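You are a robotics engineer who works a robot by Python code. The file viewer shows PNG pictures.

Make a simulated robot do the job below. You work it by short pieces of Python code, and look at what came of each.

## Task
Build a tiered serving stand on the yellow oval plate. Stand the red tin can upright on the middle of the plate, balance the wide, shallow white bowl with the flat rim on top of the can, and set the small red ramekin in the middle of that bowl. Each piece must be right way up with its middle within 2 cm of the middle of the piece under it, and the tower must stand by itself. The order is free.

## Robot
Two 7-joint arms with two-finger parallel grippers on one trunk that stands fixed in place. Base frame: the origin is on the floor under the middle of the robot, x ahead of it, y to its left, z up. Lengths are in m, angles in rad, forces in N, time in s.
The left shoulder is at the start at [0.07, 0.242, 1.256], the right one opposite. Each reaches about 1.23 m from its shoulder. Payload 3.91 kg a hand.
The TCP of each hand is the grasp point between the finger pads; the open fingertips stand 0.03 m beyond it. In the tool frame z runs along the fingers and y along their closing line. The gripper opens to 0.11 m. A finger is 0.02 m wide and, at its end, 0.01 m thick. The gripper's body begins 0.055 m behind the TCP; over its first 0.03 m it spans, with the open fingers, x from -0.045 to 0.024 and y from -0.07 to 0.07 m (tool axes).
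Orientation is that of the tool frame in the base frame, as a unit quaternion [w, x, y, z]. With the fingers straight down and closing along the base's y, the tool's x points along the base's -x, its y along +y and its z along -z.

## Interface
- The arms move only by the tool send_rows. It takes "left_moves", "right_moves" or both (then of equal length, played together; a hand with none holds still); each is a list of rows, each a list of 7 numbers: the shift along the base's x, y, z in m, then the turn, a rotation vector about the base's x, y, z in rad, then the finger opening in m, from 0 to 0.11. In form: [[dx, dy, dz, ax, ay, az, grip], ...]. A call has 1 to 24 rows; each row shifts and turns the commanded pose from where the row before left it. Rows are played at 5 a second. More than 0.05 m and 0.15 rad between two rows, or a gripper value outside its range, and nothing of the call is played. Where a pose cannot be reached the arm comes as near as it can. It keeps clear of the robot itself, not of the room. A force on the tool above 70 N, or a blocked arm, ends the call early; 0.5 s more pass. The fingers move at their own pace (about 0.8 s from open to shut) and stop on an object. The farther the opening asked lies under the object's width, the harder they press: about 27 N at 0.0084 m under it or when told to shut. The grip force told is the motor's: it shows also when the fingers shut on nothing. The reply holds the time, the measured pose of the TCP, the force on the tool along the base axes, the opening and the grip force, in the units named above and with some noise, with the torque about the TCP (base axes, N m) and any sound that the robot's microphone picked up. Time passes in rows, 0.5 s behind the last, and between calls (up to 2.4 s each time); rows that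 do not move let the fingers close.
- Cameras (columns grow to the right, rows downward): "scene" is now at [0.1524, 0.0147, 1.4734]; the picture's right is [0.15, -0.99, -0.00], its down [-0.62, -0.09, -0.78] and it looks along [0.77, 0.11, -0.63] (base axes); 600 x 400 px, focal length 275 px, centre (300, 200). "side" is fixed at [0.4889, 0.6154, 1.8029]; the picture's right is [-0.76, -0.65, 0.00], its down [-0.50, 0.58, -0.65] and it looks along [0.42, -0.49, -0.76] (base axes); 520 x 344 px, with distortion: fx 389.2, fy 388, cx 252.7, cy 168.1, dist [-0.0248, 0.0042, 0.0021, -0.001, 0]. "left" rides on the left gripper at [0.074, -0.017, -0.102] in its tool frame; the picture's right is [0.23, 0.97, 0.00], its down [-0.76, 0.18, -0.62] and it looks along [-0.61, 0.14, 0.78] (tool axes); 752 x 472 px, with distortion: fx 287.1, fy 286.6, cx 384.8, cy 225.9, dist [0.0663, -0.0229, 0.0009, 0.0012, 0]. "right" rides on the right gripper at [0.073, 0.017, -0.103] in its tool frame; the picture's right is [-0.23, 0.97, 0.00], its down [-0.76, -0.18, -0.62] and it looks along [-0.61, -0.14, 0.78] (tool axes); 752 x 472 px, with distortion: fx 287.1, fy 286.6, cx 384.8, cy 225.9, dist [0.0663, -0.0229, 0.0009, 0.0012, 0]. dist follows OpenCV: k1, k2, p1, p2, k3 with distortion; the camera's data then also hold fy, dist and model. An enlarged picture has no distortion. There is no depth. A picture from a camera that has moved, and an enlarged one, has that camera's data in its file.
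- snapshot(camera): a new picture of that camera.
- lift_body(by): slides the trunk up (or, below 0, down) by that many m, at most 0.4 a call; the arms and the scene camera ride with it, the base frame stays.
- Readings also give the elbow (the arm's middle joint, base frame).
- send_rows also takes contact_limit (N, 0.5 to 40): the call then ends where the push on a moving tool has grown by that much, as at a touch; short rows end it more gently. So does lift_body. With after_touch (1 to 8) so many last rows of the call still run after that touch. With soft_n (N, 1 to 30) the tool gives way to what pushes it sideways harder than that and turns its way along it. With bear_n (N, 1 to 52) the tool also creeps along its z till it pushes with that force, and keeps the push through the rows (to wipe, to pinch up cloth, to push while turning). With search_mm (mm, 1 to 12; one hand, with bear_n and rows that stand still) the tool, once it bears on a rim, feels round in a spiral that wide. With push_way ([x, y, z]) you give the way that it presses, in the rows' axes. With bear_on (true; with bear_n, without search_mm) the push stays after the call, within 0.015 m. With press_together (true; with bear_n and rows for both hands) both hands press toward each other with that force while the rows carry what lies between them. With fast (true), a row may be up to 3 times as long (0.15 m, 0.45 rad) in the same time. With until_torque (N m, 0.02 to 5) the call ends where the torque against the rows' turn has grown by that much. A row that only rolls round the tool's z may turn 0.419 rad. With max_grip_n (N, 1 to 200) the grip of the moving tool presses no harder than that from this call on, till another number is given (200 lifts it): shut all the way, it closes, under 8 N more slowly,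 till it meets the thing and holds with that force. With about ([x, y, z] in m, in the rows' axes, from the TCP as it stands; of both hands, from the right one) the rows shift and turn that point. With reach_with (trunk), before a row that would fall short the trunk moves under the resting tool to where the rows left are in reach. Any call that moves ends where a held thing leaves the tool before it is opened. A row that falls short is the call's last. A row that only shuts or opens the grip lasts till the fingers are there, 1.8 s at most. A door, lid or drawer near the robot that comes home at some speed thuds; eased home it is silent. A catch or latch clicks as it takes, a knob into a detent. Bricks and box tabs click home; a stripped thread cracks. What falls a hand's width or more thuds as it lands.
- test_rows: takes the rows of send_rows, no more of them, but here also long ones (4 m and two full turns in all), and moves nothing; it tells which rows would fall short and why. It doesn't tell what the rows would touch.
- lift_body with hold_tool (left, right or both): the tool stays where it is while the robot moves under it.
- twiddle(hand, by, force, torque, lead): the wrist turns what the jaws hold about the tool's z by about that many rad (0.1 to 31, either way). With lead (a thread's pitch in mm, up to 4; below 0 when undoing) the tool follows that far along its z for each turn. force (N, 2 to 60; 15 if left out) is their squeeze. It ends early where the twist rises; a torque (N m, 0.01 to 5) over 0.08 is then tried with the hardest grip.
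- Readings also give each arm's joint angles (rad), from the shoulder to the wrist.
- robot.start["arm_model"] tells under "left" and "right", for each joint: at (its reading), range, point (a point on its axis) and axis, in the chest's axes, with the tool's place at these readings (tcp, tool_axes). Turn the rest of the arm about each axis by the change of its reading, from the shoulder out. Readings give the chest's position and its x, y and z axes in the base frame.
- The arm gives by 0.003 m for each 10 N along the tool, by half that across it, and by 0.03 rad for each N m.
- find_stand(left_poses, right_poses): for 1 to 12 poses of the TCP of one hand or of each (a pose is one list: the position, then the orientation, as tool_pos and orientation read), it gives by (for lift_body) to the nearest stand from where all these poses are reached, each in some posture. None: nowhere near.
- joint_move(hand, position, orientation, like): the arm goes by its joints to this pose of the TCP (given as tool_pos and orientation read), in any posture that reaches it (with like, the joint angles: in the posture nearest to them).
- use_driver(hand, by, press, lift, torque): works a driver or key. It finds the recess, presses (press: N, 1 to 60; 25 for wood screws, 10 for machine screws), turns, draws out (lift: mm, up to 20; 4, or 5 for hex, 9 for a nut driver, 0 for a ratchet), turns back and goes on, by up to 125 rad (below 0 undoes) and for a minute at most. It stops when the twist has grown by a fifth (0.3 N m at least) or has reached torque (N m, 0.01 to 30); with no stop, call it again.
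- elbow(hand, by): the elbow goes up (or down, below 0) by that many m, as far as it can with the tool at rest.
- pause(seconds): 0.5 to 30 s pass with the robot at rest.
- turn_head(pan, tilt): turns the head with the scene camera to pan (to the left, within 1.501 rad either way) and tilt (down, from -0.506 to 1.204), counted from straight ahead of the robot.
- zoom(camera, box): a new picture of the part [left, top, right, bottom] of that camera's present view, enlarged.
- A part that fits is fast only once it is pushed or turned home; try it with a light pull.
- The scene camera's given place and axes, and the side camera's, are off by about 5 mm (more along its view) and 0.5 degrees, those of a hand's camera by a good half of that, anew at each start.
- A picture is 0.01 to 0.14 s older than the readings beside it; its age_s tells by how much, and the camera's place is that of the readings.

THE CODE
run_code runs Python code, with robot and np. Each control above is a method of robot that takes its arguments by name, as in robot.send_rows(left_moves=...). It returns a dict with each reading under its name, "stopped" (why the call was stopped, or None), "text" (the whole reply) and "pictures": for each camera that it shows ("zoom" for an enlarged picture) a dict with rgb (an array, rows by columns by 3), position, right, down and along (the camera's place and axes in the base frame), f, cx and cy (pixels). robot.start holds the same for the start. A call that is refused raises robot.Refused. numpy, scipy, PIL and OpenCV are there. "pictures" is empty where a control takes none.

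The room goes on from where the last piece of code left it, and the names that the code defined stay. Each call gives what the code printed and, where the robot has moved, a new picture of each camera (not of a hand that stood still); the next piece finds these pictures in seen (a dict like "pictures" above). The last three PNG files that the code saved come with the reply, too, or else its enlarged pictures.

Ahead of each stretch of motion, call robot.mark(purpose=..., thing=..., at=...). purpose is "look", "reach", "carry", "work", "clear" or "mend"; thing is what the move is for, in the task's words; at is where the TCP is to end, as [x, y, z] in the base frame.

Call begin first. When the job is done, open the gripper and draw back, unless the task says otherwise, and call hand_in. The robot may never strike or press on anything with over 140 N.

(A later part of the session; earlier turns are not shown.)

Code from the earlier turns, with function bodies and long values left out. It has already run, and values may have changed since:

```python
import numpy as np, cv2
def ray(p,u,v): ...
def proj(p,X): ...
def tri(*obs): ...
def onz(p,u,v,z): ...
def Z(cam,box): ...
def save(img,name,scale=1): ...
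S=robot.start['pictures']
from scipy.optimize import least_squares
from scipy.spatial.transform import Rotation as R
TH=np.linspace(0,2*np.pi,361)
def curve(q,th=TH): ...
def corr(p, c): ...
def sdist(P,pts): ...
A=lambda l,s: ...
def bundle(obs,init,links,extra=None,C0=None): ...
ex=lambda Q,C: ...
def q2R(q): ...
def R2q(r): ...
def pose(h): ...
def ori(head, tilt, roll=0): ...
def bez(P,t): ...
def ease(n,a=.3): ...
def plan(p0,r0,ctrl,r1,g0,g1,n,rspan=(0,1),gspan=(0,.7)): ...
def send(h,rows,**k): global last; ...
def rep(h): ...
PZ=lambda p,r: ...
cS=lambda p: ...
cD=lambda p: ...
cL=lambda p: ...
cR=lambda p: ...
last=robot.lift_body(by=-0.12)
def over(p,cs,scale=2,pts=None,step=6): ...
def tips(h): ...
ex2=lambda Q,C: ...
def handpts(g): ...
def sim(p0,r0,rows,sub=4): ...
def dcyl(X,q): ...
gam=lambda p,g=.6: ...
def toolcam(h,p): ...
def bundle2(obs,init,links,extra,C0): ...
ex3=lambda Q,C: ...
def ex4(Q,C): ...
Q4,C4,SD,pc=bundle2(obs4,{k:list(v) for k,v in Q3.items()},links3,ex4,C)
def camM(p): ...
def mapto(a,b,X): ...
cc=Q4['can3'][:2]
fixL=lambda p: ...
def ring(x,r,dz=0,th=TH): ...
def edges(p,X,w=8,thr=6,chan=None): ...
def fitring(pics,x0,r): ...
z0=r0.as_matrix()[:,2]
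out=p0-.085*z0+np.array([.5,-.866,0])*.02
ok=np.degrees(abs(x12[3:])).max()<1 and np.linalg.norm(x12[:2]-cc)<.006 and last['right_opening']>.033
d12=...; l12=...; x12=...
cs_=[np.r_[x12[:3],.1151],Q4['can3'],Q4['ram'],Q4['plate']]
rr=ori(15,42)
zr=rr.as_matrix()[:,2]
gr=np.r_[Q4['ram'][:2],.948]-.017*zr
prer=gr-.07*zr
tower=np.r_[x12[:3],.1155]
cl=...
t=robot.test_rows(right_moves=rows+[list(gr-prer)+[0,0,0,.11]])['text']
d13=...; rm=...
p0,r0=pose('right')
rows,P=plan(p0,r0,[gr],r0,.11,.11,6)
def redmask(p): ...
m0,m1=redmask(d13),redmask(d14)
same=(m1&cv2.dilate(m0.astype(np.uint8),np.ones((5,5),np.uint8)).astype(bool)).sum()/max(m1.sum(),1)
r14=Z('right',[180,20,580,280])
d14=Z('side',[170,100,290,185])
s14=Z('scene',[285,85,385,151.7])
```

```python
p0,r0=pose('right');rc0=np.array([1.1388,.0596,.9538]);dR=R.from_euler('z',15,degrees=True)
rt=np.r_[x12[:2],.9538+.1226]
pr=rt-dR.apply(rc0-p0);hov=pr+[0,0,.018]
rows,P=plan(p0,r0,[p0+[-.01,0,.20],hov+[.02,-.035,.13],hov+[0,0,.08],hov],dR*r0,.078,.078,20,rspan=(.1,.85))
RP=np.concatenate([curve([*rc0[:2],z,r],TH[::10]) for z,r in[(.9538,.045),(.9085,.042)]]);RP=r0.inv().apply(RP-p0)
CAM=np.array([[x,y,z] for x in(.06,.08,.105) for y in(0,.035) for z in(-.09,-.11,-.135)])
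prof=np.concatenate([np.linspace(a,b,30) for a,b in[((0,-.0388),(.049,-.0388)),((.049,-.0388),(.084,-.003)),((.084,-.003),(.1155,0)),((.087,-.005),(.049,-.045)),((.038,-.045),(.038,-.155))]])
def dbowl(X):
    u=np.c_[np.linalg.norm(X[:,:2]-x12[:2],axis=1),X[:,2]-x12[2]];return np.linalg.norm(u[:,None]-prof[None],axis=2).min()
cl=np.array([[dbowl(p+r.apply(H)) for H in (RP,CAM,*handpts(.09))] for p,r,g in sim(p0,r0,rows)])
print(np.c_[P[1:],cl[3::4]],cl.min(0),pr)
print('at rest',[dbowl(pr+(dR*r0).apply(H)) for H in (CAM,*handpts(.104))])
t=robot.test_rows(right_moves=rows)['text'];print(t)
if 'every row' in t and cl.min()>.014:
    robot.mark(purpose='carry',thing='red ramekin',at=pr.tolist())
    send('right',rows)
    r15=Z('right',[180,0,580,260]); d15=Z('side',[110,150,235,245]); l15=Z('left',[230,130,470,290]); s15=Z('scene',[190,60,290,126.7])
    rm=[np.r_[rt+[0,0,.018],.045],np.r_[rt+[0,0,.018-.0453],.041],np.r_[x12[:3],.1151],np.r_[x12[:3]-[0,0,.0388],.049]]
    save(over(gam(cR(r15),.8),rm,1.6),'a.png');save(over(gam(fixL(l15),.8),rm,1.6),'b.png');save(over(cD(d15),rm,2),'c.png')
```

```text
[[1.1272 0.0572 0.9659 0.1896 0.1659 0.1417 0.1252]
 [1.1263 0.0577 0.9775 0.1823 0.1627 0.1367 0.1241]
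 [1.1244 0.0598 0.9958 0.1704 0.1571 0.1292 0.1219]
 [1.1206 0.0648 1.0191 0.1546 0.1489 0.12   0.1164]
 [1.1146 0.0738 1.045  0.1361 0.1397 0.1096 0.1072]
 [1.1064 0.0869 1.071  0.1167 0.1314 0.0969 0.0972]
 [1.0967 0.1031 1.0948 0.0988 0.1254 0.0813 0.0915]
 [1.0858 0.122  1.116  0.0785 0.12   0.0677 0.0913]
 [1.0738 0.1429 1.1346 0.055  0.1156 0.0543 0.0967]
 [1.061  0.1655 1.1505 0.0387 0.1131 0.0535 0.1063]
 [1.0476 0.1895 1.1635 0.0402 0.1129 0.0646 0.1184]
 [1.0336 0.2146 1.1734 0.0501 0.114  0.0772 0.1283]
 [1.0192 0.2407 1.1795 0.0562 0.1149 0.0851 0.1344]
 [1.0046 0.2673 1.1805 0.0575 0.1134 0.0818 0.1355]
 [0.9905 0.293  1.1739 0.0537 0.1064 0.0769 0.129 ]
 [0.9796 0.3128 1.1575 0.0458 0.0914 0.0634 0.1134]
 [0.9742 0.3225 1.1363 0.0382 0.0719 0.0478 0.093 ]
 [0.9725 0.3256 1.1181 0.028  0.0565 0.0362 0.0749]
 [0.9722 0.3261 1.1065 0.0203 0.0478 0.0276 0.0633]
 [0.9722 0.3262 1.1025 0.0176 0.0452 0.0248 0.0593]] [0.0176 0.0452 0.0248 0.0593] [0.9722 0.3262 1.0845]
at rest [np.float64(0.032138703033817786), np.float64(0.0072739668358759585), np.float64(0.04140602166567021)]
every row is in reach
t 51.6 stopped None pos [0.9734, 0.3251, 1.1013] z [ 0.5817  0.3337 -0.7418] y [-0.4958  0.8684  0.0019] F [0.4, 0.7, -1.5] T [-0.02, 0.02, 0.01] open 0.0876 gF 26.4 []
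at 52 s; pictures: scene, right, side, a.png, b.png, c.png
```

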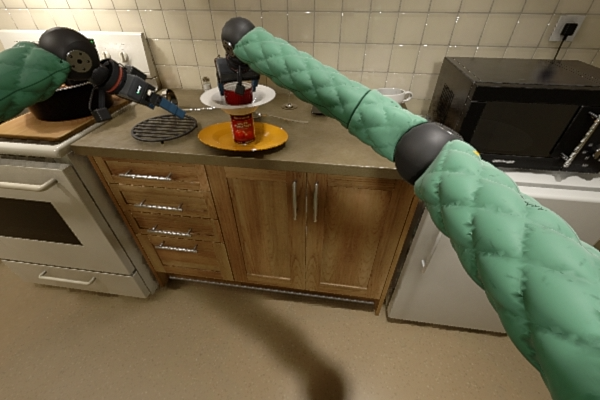

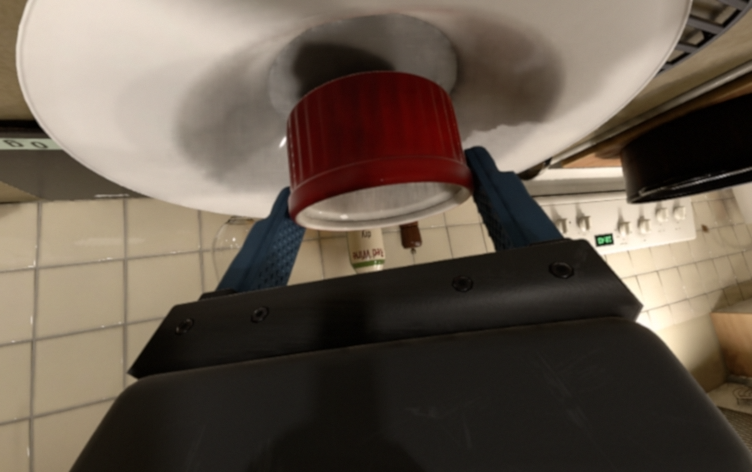

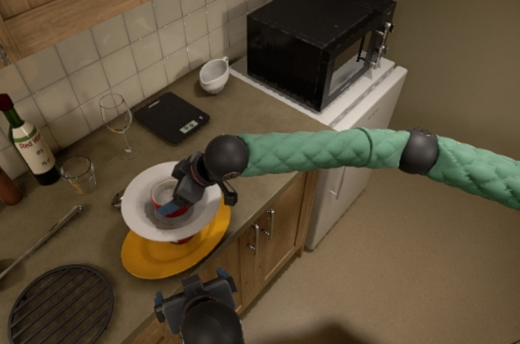

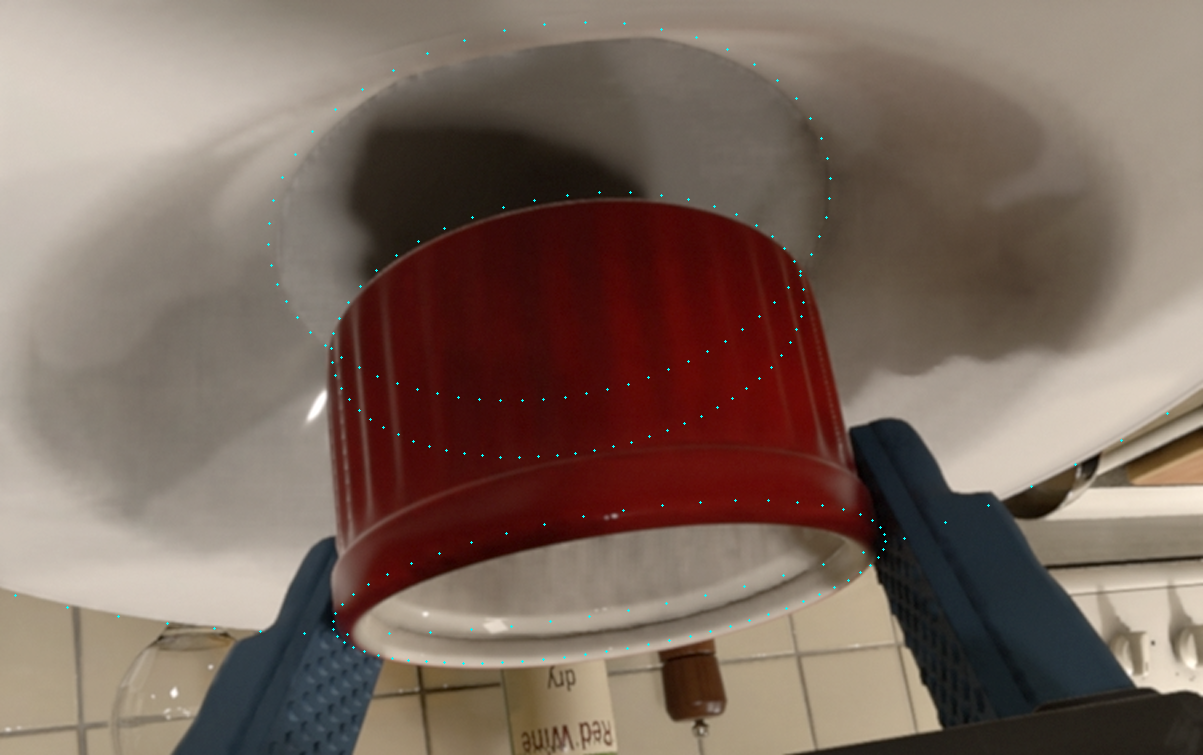

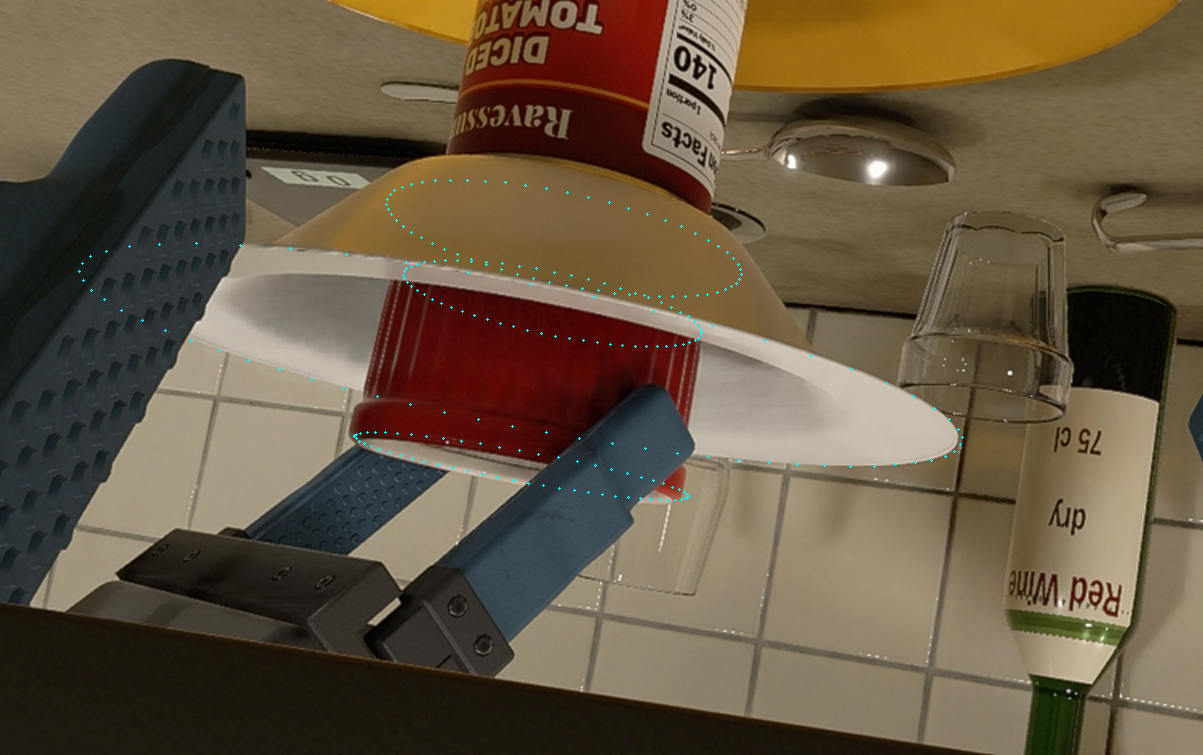

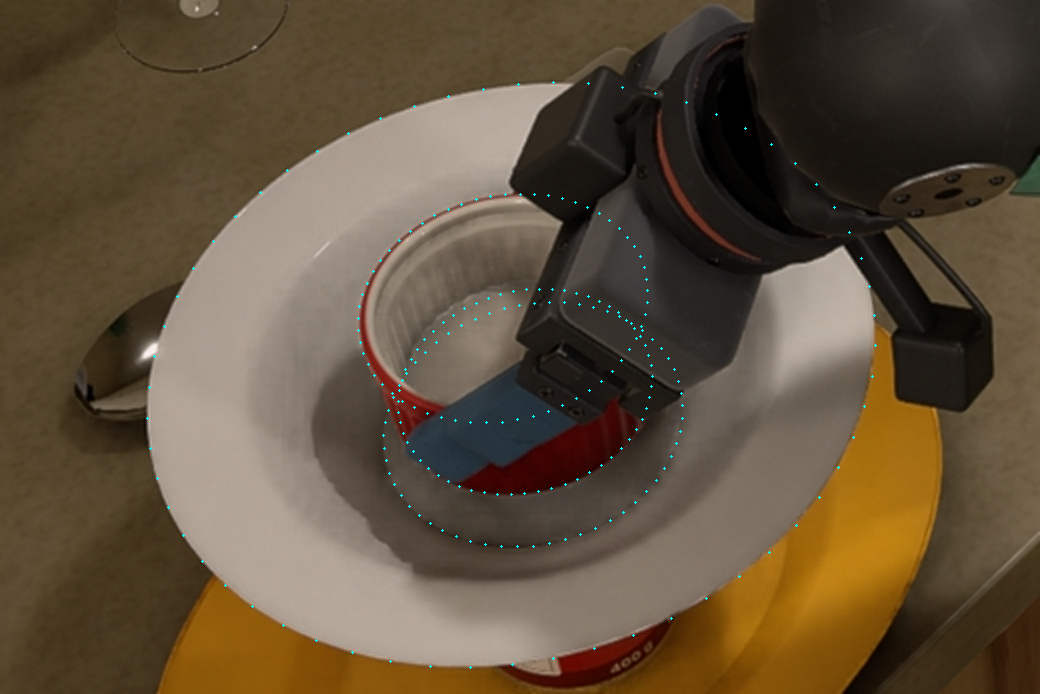

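```python
rows=[[0,.0003,-.005,0,0,0,.078]]*2+[[0,0,-.004,0,0,0,.078]]+[[0,0,-.0012,0,0,0,.078]]*7
send('right',rows,contact_limit=2.5)
r16=Z('right',[180,0,580,260]); d16=Z('side',[110,150,235,245]); l16=Z('left',[230,130,470,290])
x16=fitring([cD(d16),fixL(l16)],x12,.1151)
rm=[np.r_[rt,.045],np.r_[x12[:3],.1151],np.r_[x12[:3]-[0,0,.0388],.049]]
save(over(gam(cR(r16),.8),rm,1.6),'a.png');save(over(gam(fixL(l16),.8),rm,1.6),'b.png');save(over(cD(d16),rm,2),'c.png')
```

```text
t 54.2 stopped stopped in row 10 (right hand): the force on the tool changed by as much as was asked; the commanded pose now lies on the row's line, as far along as the tool got pos [0.9707, 0.3262, 1.0816] z [ 0.5832  0.3328 -0.7411] y [-0.4966  0.868  -0.0011] F [0.4, 0.0, 0.2] T [-0.06, -0.04, -0.02] open 0.0876 gF 26.3 []
n [72, 58] med [0.25, 0.3] [0.9826 0.3313 1.0698] tilt deg [ 0.0955 -0.0753]
at 54 s; pictures: scene, right, side, a.png, b.png, c.png
```

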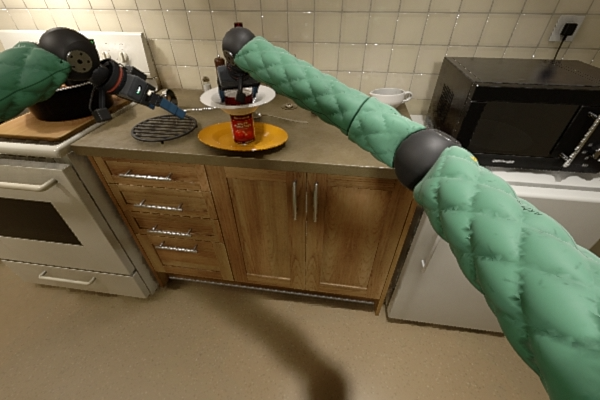

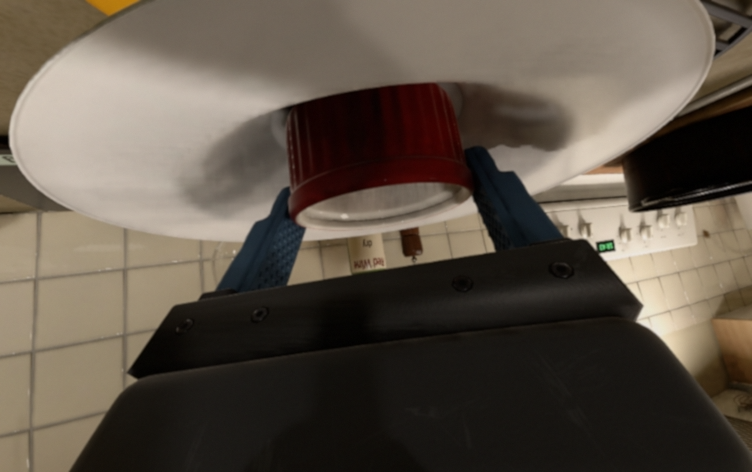

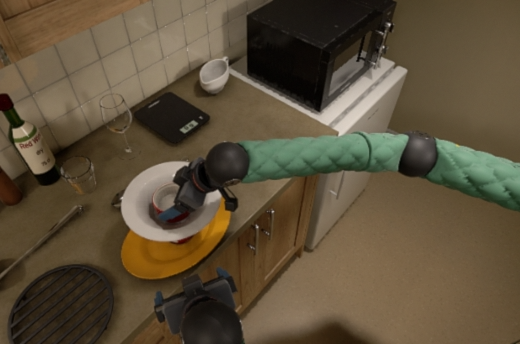

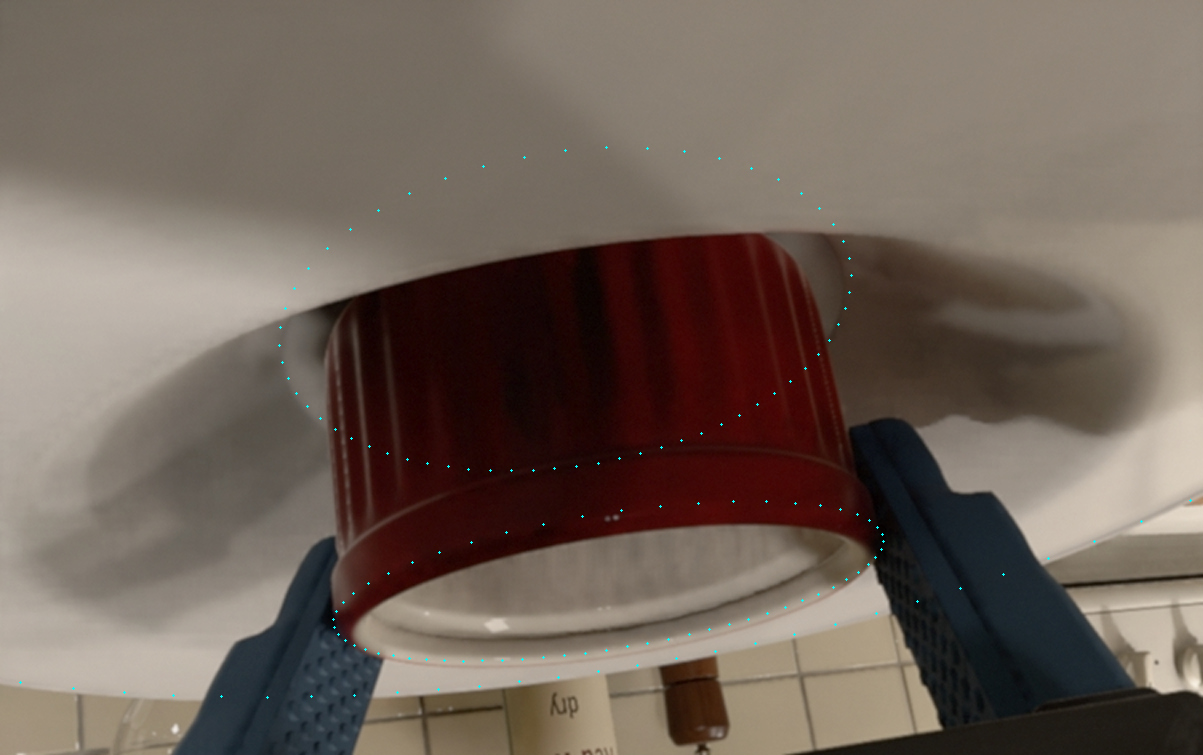

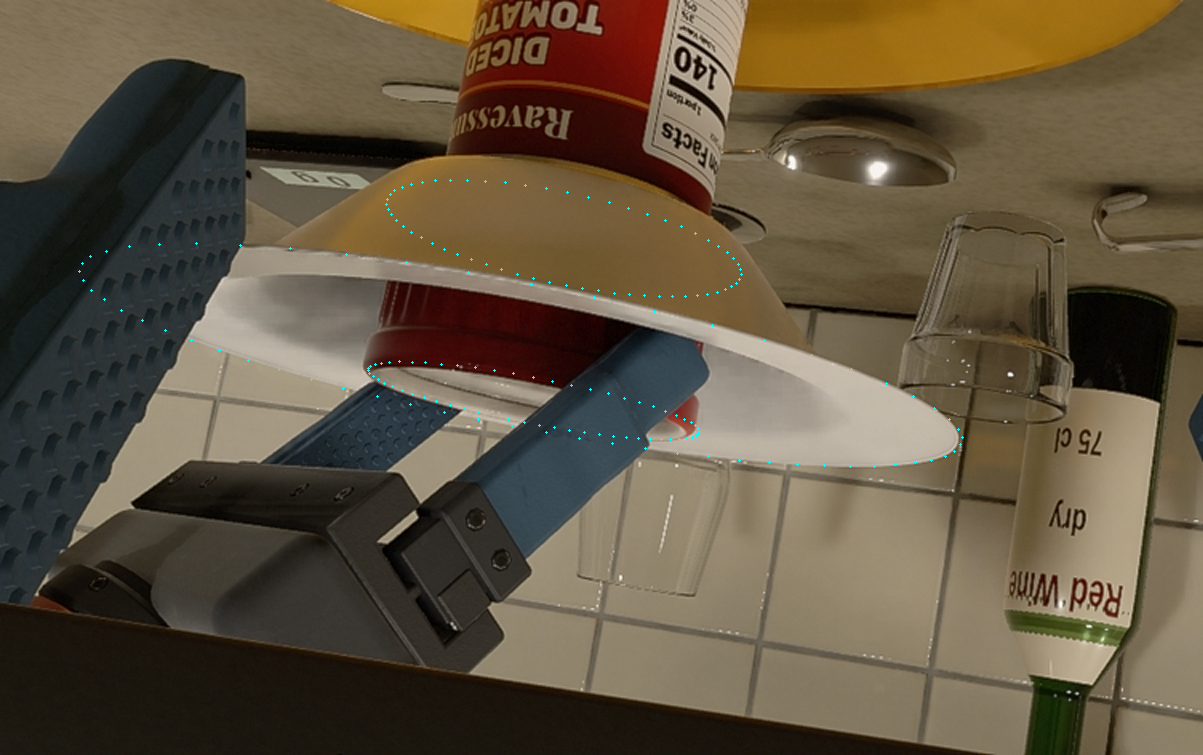

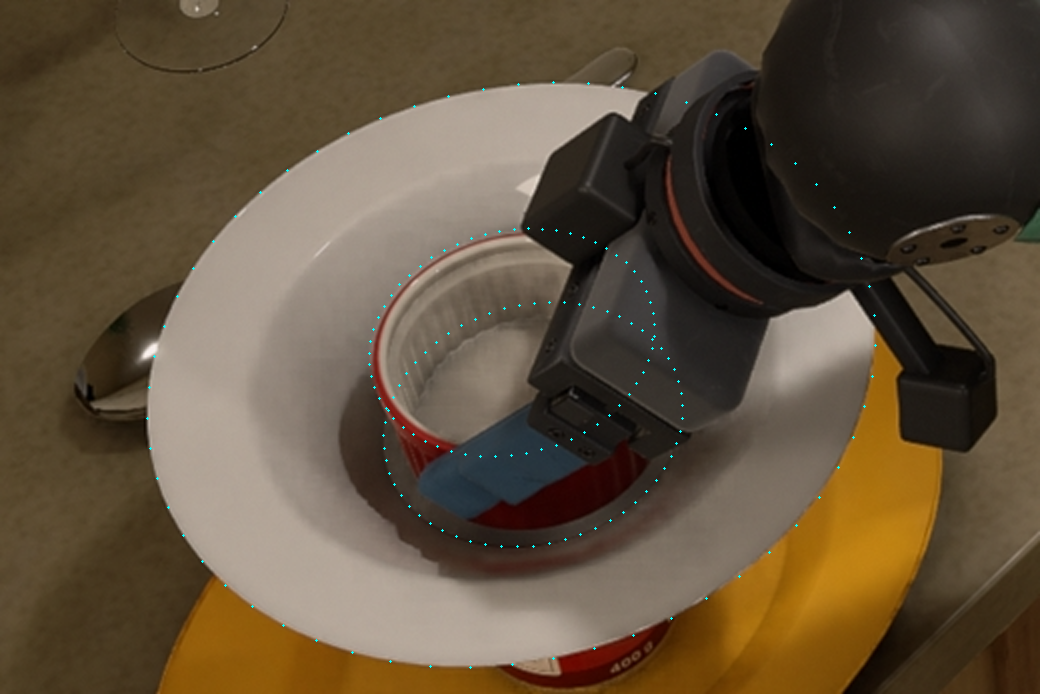

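```python
p0,r0=pose('right');z0=r0.as_matrix()[:,2]
end=np.array([.81,.13,1.21])
rows,P=plan(p0,r0,[p0-.06*z0+[0,0,.06],p0-.13*z0+[0,0,.04],end],r0,.099,.11,12,gspan=(.3,.7))
rows=[[0,0,0,0,0,0,.099]]+rows
ramq=np.r_[rt,.0452]
cl=np.array([[dbowl(p+r.apply(H)) for H in (CAM,*handpts(g))]+[dcyl(p+r.apply(H),ramq) for H in handpts(g)] for p,r,g in sim(p0,r0,rows)])
print(P,cl.min(0))
t=robot.test_rows(right_moves=rows)['text'];print(t)
if 'every row' in t and cl.min()>.003:
    robot.mark(purpose='clear',thing='red ramekin',at=end.tolist())
    send('right',rows)
    d17=Z('side',[100,150,245,285]); l17=Z('left',[210,40,520,260]); s17=Z('scene',[185,72,310,160])
    x17=fitring([cD(d17),fixL(l17)],x12,.1151)
    save(gam(s17,.8)['rgb'],'a.png',2);save(gam(l17,.8)['rgb'],'b.png',1.6);save(d17['rgb'],'c.png',2)
```

```text
[[0.9707 0.3262 1.0816]
 [0.9684 0.3249 1.0884]
 [0.9614 0.3208 1.1072]
 [0.9498 0.3135 1.1337]
 [0.9339 0.3018 1.1608]
 [0.9152 0.2845 1.1827]
 [0.8952 0.2619 1.1972]
 [0.8754 0.2359 1.2055]
 [0.8567 0.2083 1.2096]
 [0.8388 0.1799 1.2111]
 [0.8237 0.1542 1.2109]
 [0.8135 0.1364 1.2103]
 [0.81   0.13   1.21  ]] [0.03   0.0066 0.0383 0.003  0.0373]
every row is in reach
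at 54 s; pictures: scene, side
```

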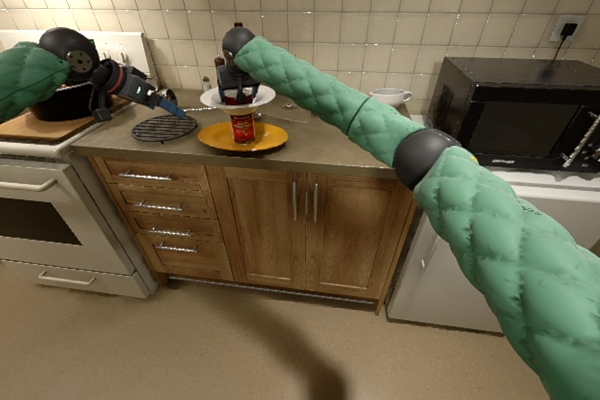

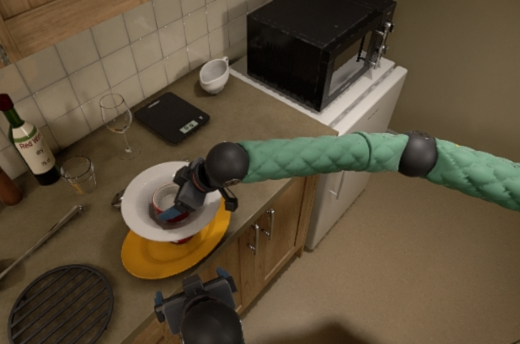

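```python
rows,P=plan(p0,r0,[p0-.06*z0+[0,0,.06],p0-.13*z0+[0,0,.04],end],r0,.101,.11,12,gspan=(.3,.7))
rows=[[0,0,0,0,0,0,.101]]+rows
cl=np.array([[dbowl(p+r.apply(H)) for H in (CAM,*handpts(g))]+[dcyl(p+r.apply(H),ramq) for H in handpts(g)] for p,r,g in sim(p0,r0,rows)])
print(cl.min(0))
if cl.min()>.003:
    robot.mark(purpose='clear',thing='red ramekin',at=end.tolist())
    send('right',rows)
    d17=Z('side',[100,150,245,285]); l17=Z('left',[210,40,520,260]); s17=Z('scene',[185,72,310,160])
    x17=fitring([cD(d17),fixL(l17)],x12,.1151)
    save(gam(s17,.8)['rgb'],'a.png',2);save(gam(l17,.8)['rgb'],'b.png',1.6);save(d17['rgb'],'c.png',2)
```

```text
[0.03   0.0059 0.0383 0.004  0.0373]
t 57.6 stopped None pos [0.8126, 0.1287, 1.2101] z [ 0.5804  0.3323 -0.7435] y [-0.4969  0.8678 -0.0001] F [0.2, 0.1, 0.4] T [0.02, 0.0, 0.0] open 0.1098 gF 0.0 []
n [89, 69] med [0.24, 0.25] [0.9828 0.3315 1.0697] tilt deg [ 0.0862 -0.1037]
at 58 s; pictures: scene, right, side, a.png, b.png, c.png
```

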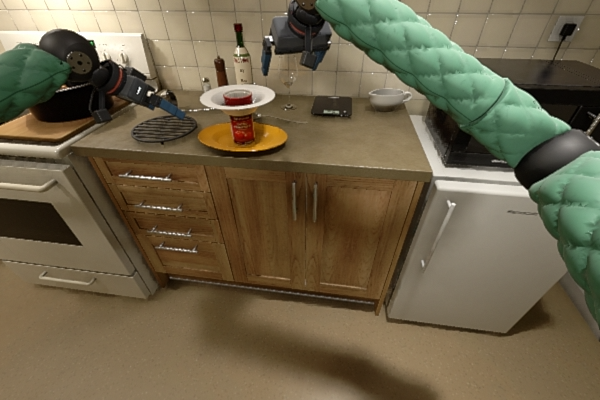

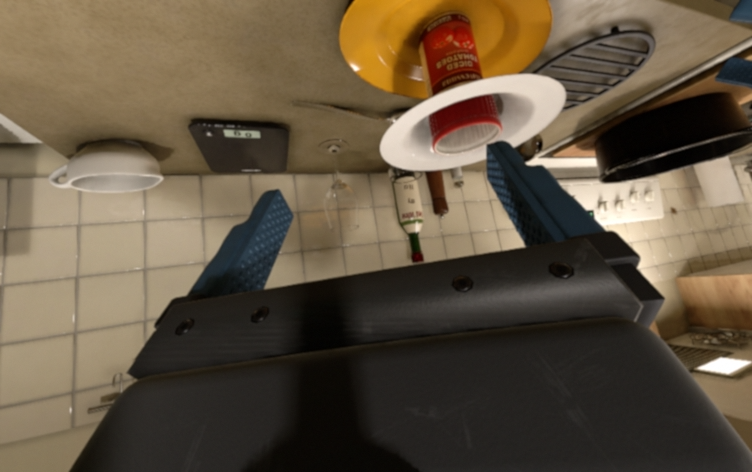

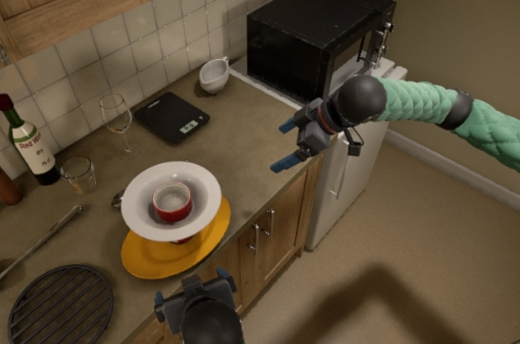

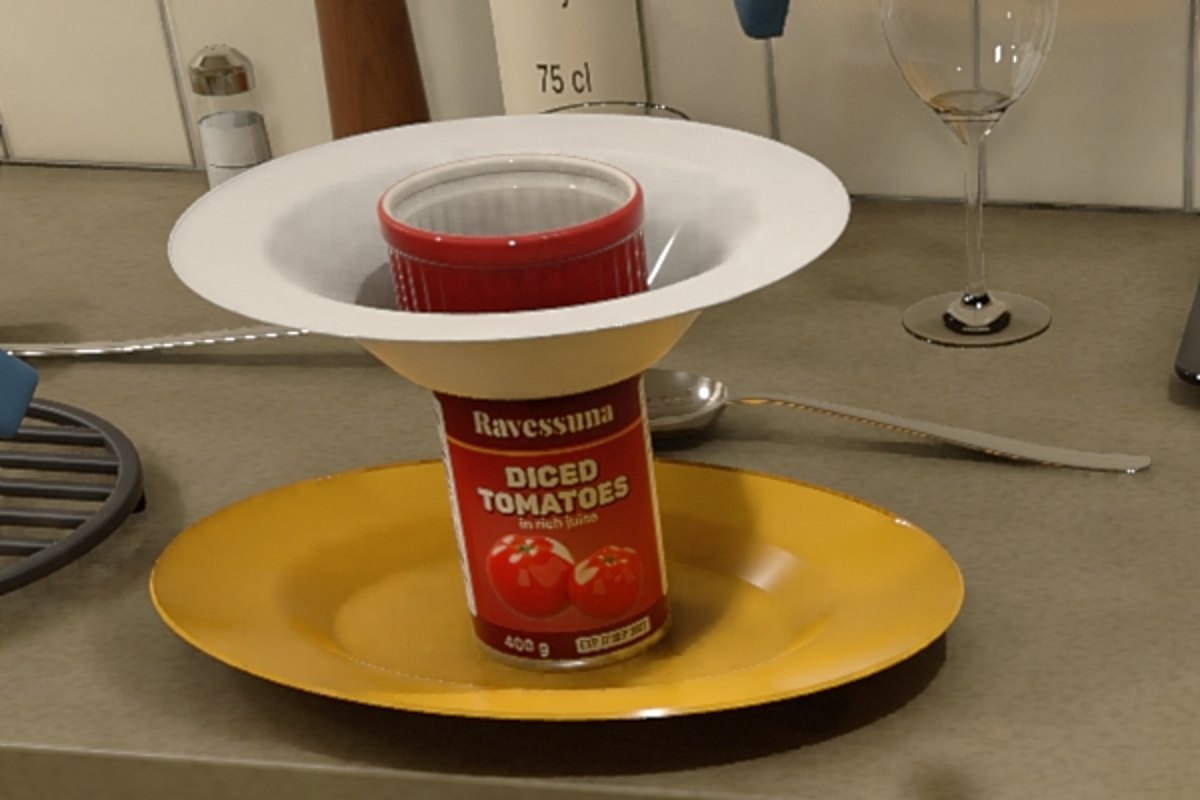

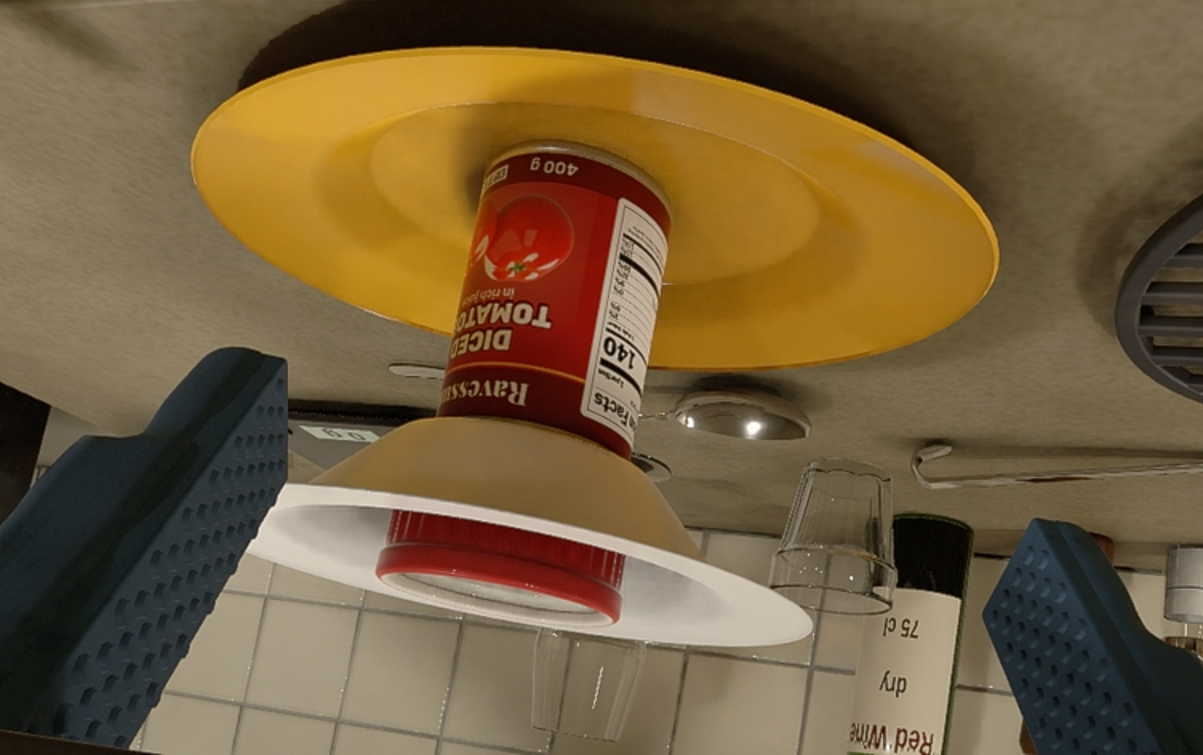

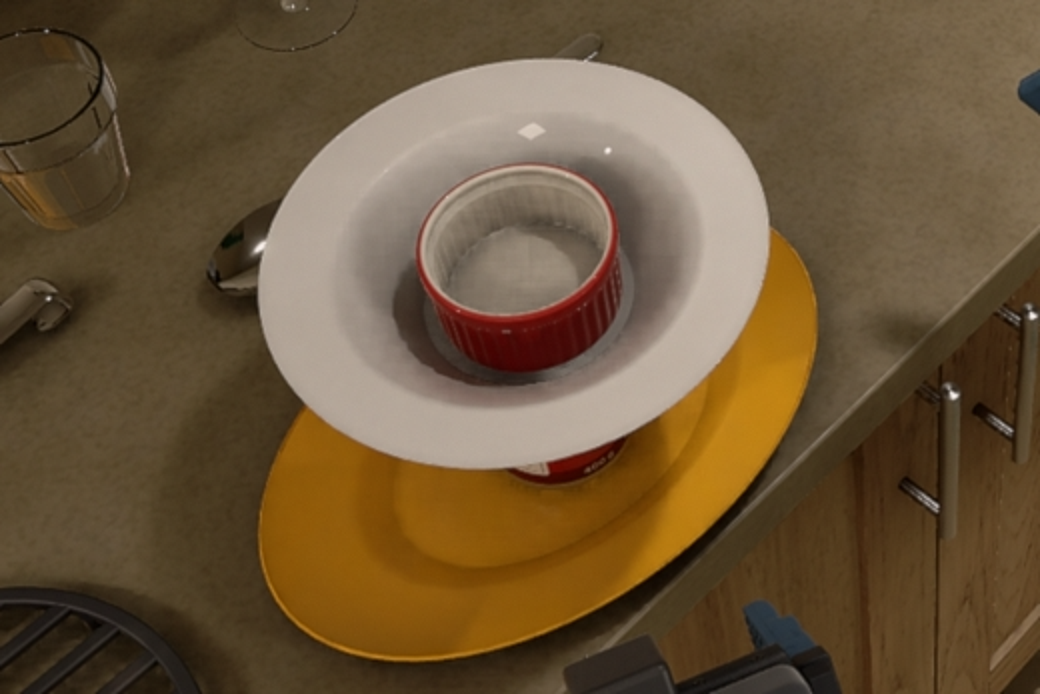

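```python
def fitq(q0,free,ob):
    q0=np.array(q0,float)
    def mk(x): q=q0.copy();q[free]=x;return q
    s=least_squares(lambda x:np.concatenate([sdist(proj(p,curve(mk(x))),e) for p,e in ob]),q0[free],x_scale=.01);return mk(s.x),np.sqrt((s.fun**2).mean())
D,Lc=cD(d17),fixL(l17)
qr=fitq([*rt,.045],[0,1,2],[(D,A([(416,250),(445,194),(520,162),(585,177),(619,230)],2)),(Lc,A([(376,572),(410,600),(500,620),(580,628),(620,616)],1.6))])
qc=fitq(Q4['can3b'],[0,1],[(D,A([(520,481),(560,487),(600,474)],2)),(Lc,A([(490,163),(545,141),(600,149),(650,176),(671,207)],1.6))])
qp=fitq(Q4['plate'],[0,1,2],[(D,A([(258,535),(300,627),(420,662),(560,624),(700,540),(790,425),(818,315),(790,245)],2)),(Lc,A([(191,160),(250,85),(450,46),(700,71),(900,144),(1000,255),(900,348),(720,370),(400,320),(250,250)],1.6))])
print(qp,qc,qr)
print('can-plate',np.linalg.norm(qc[0][:2]-qp[0][:2]),'bowl-can',np.linalg.norm(x17[:2]-qc[0][:2]),'ram-bowl',np.linalg.norm(qr[0][:2]-x17[:2]))
last=robot.pause(seconds=1.5)
d18=Z('side',[100,150,245,285]); l18=Z('left',[210,40,520,260]);fitring([cD(d18),fixL(l18)],x17,.1151)
save(np.concatenate([S['side']['rgb'],robot.snapshot(camera='side')['pictures']['side']['rgb']],1),'a.png',1.4)
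```

```text
(array([ 0.9837,  0.3362,  0.9359,  0.1083,  0.1565, -0.0593]), np.float64(0.7165238626832919)) (array([0.9849, 0.3314, 0.9139, 0.0368]), np.float64(0.3751280738912001)) (array([0.9796, 0.3321, 1.078 , 0.045 ]), np.float64(1.3026697307939146))
can-plate 0.004957053749288915 bowl-can 0.0020742669996339385 ram-bowl 0.0032429996666245207
n [89, 70] med [0.24, 0.24] [0.9828 0.3314 1.0697] tilt deg [ 0.0916 -0.1   ]
at 59 s; pictures: scene, side, a.png
```

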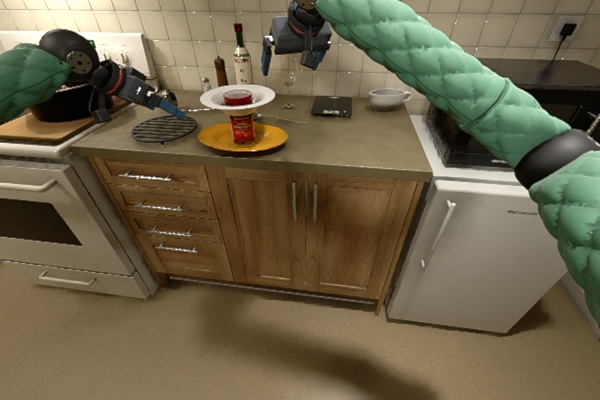

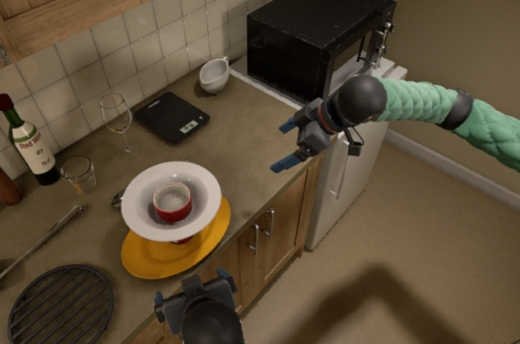

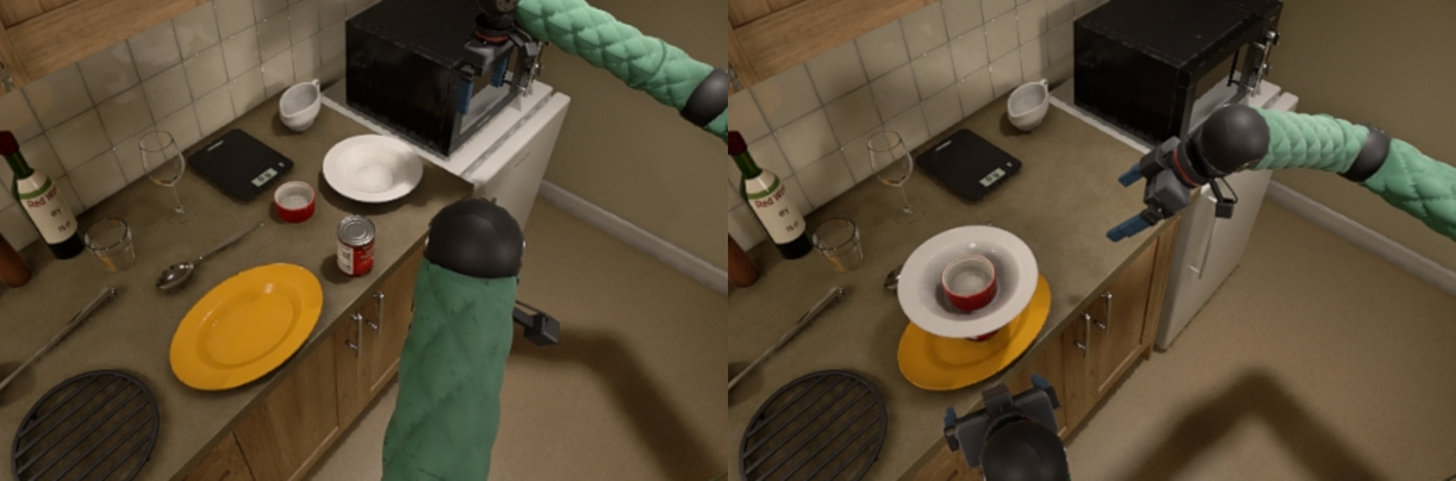

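Request:
hand_in()

```text
Handed in.
```

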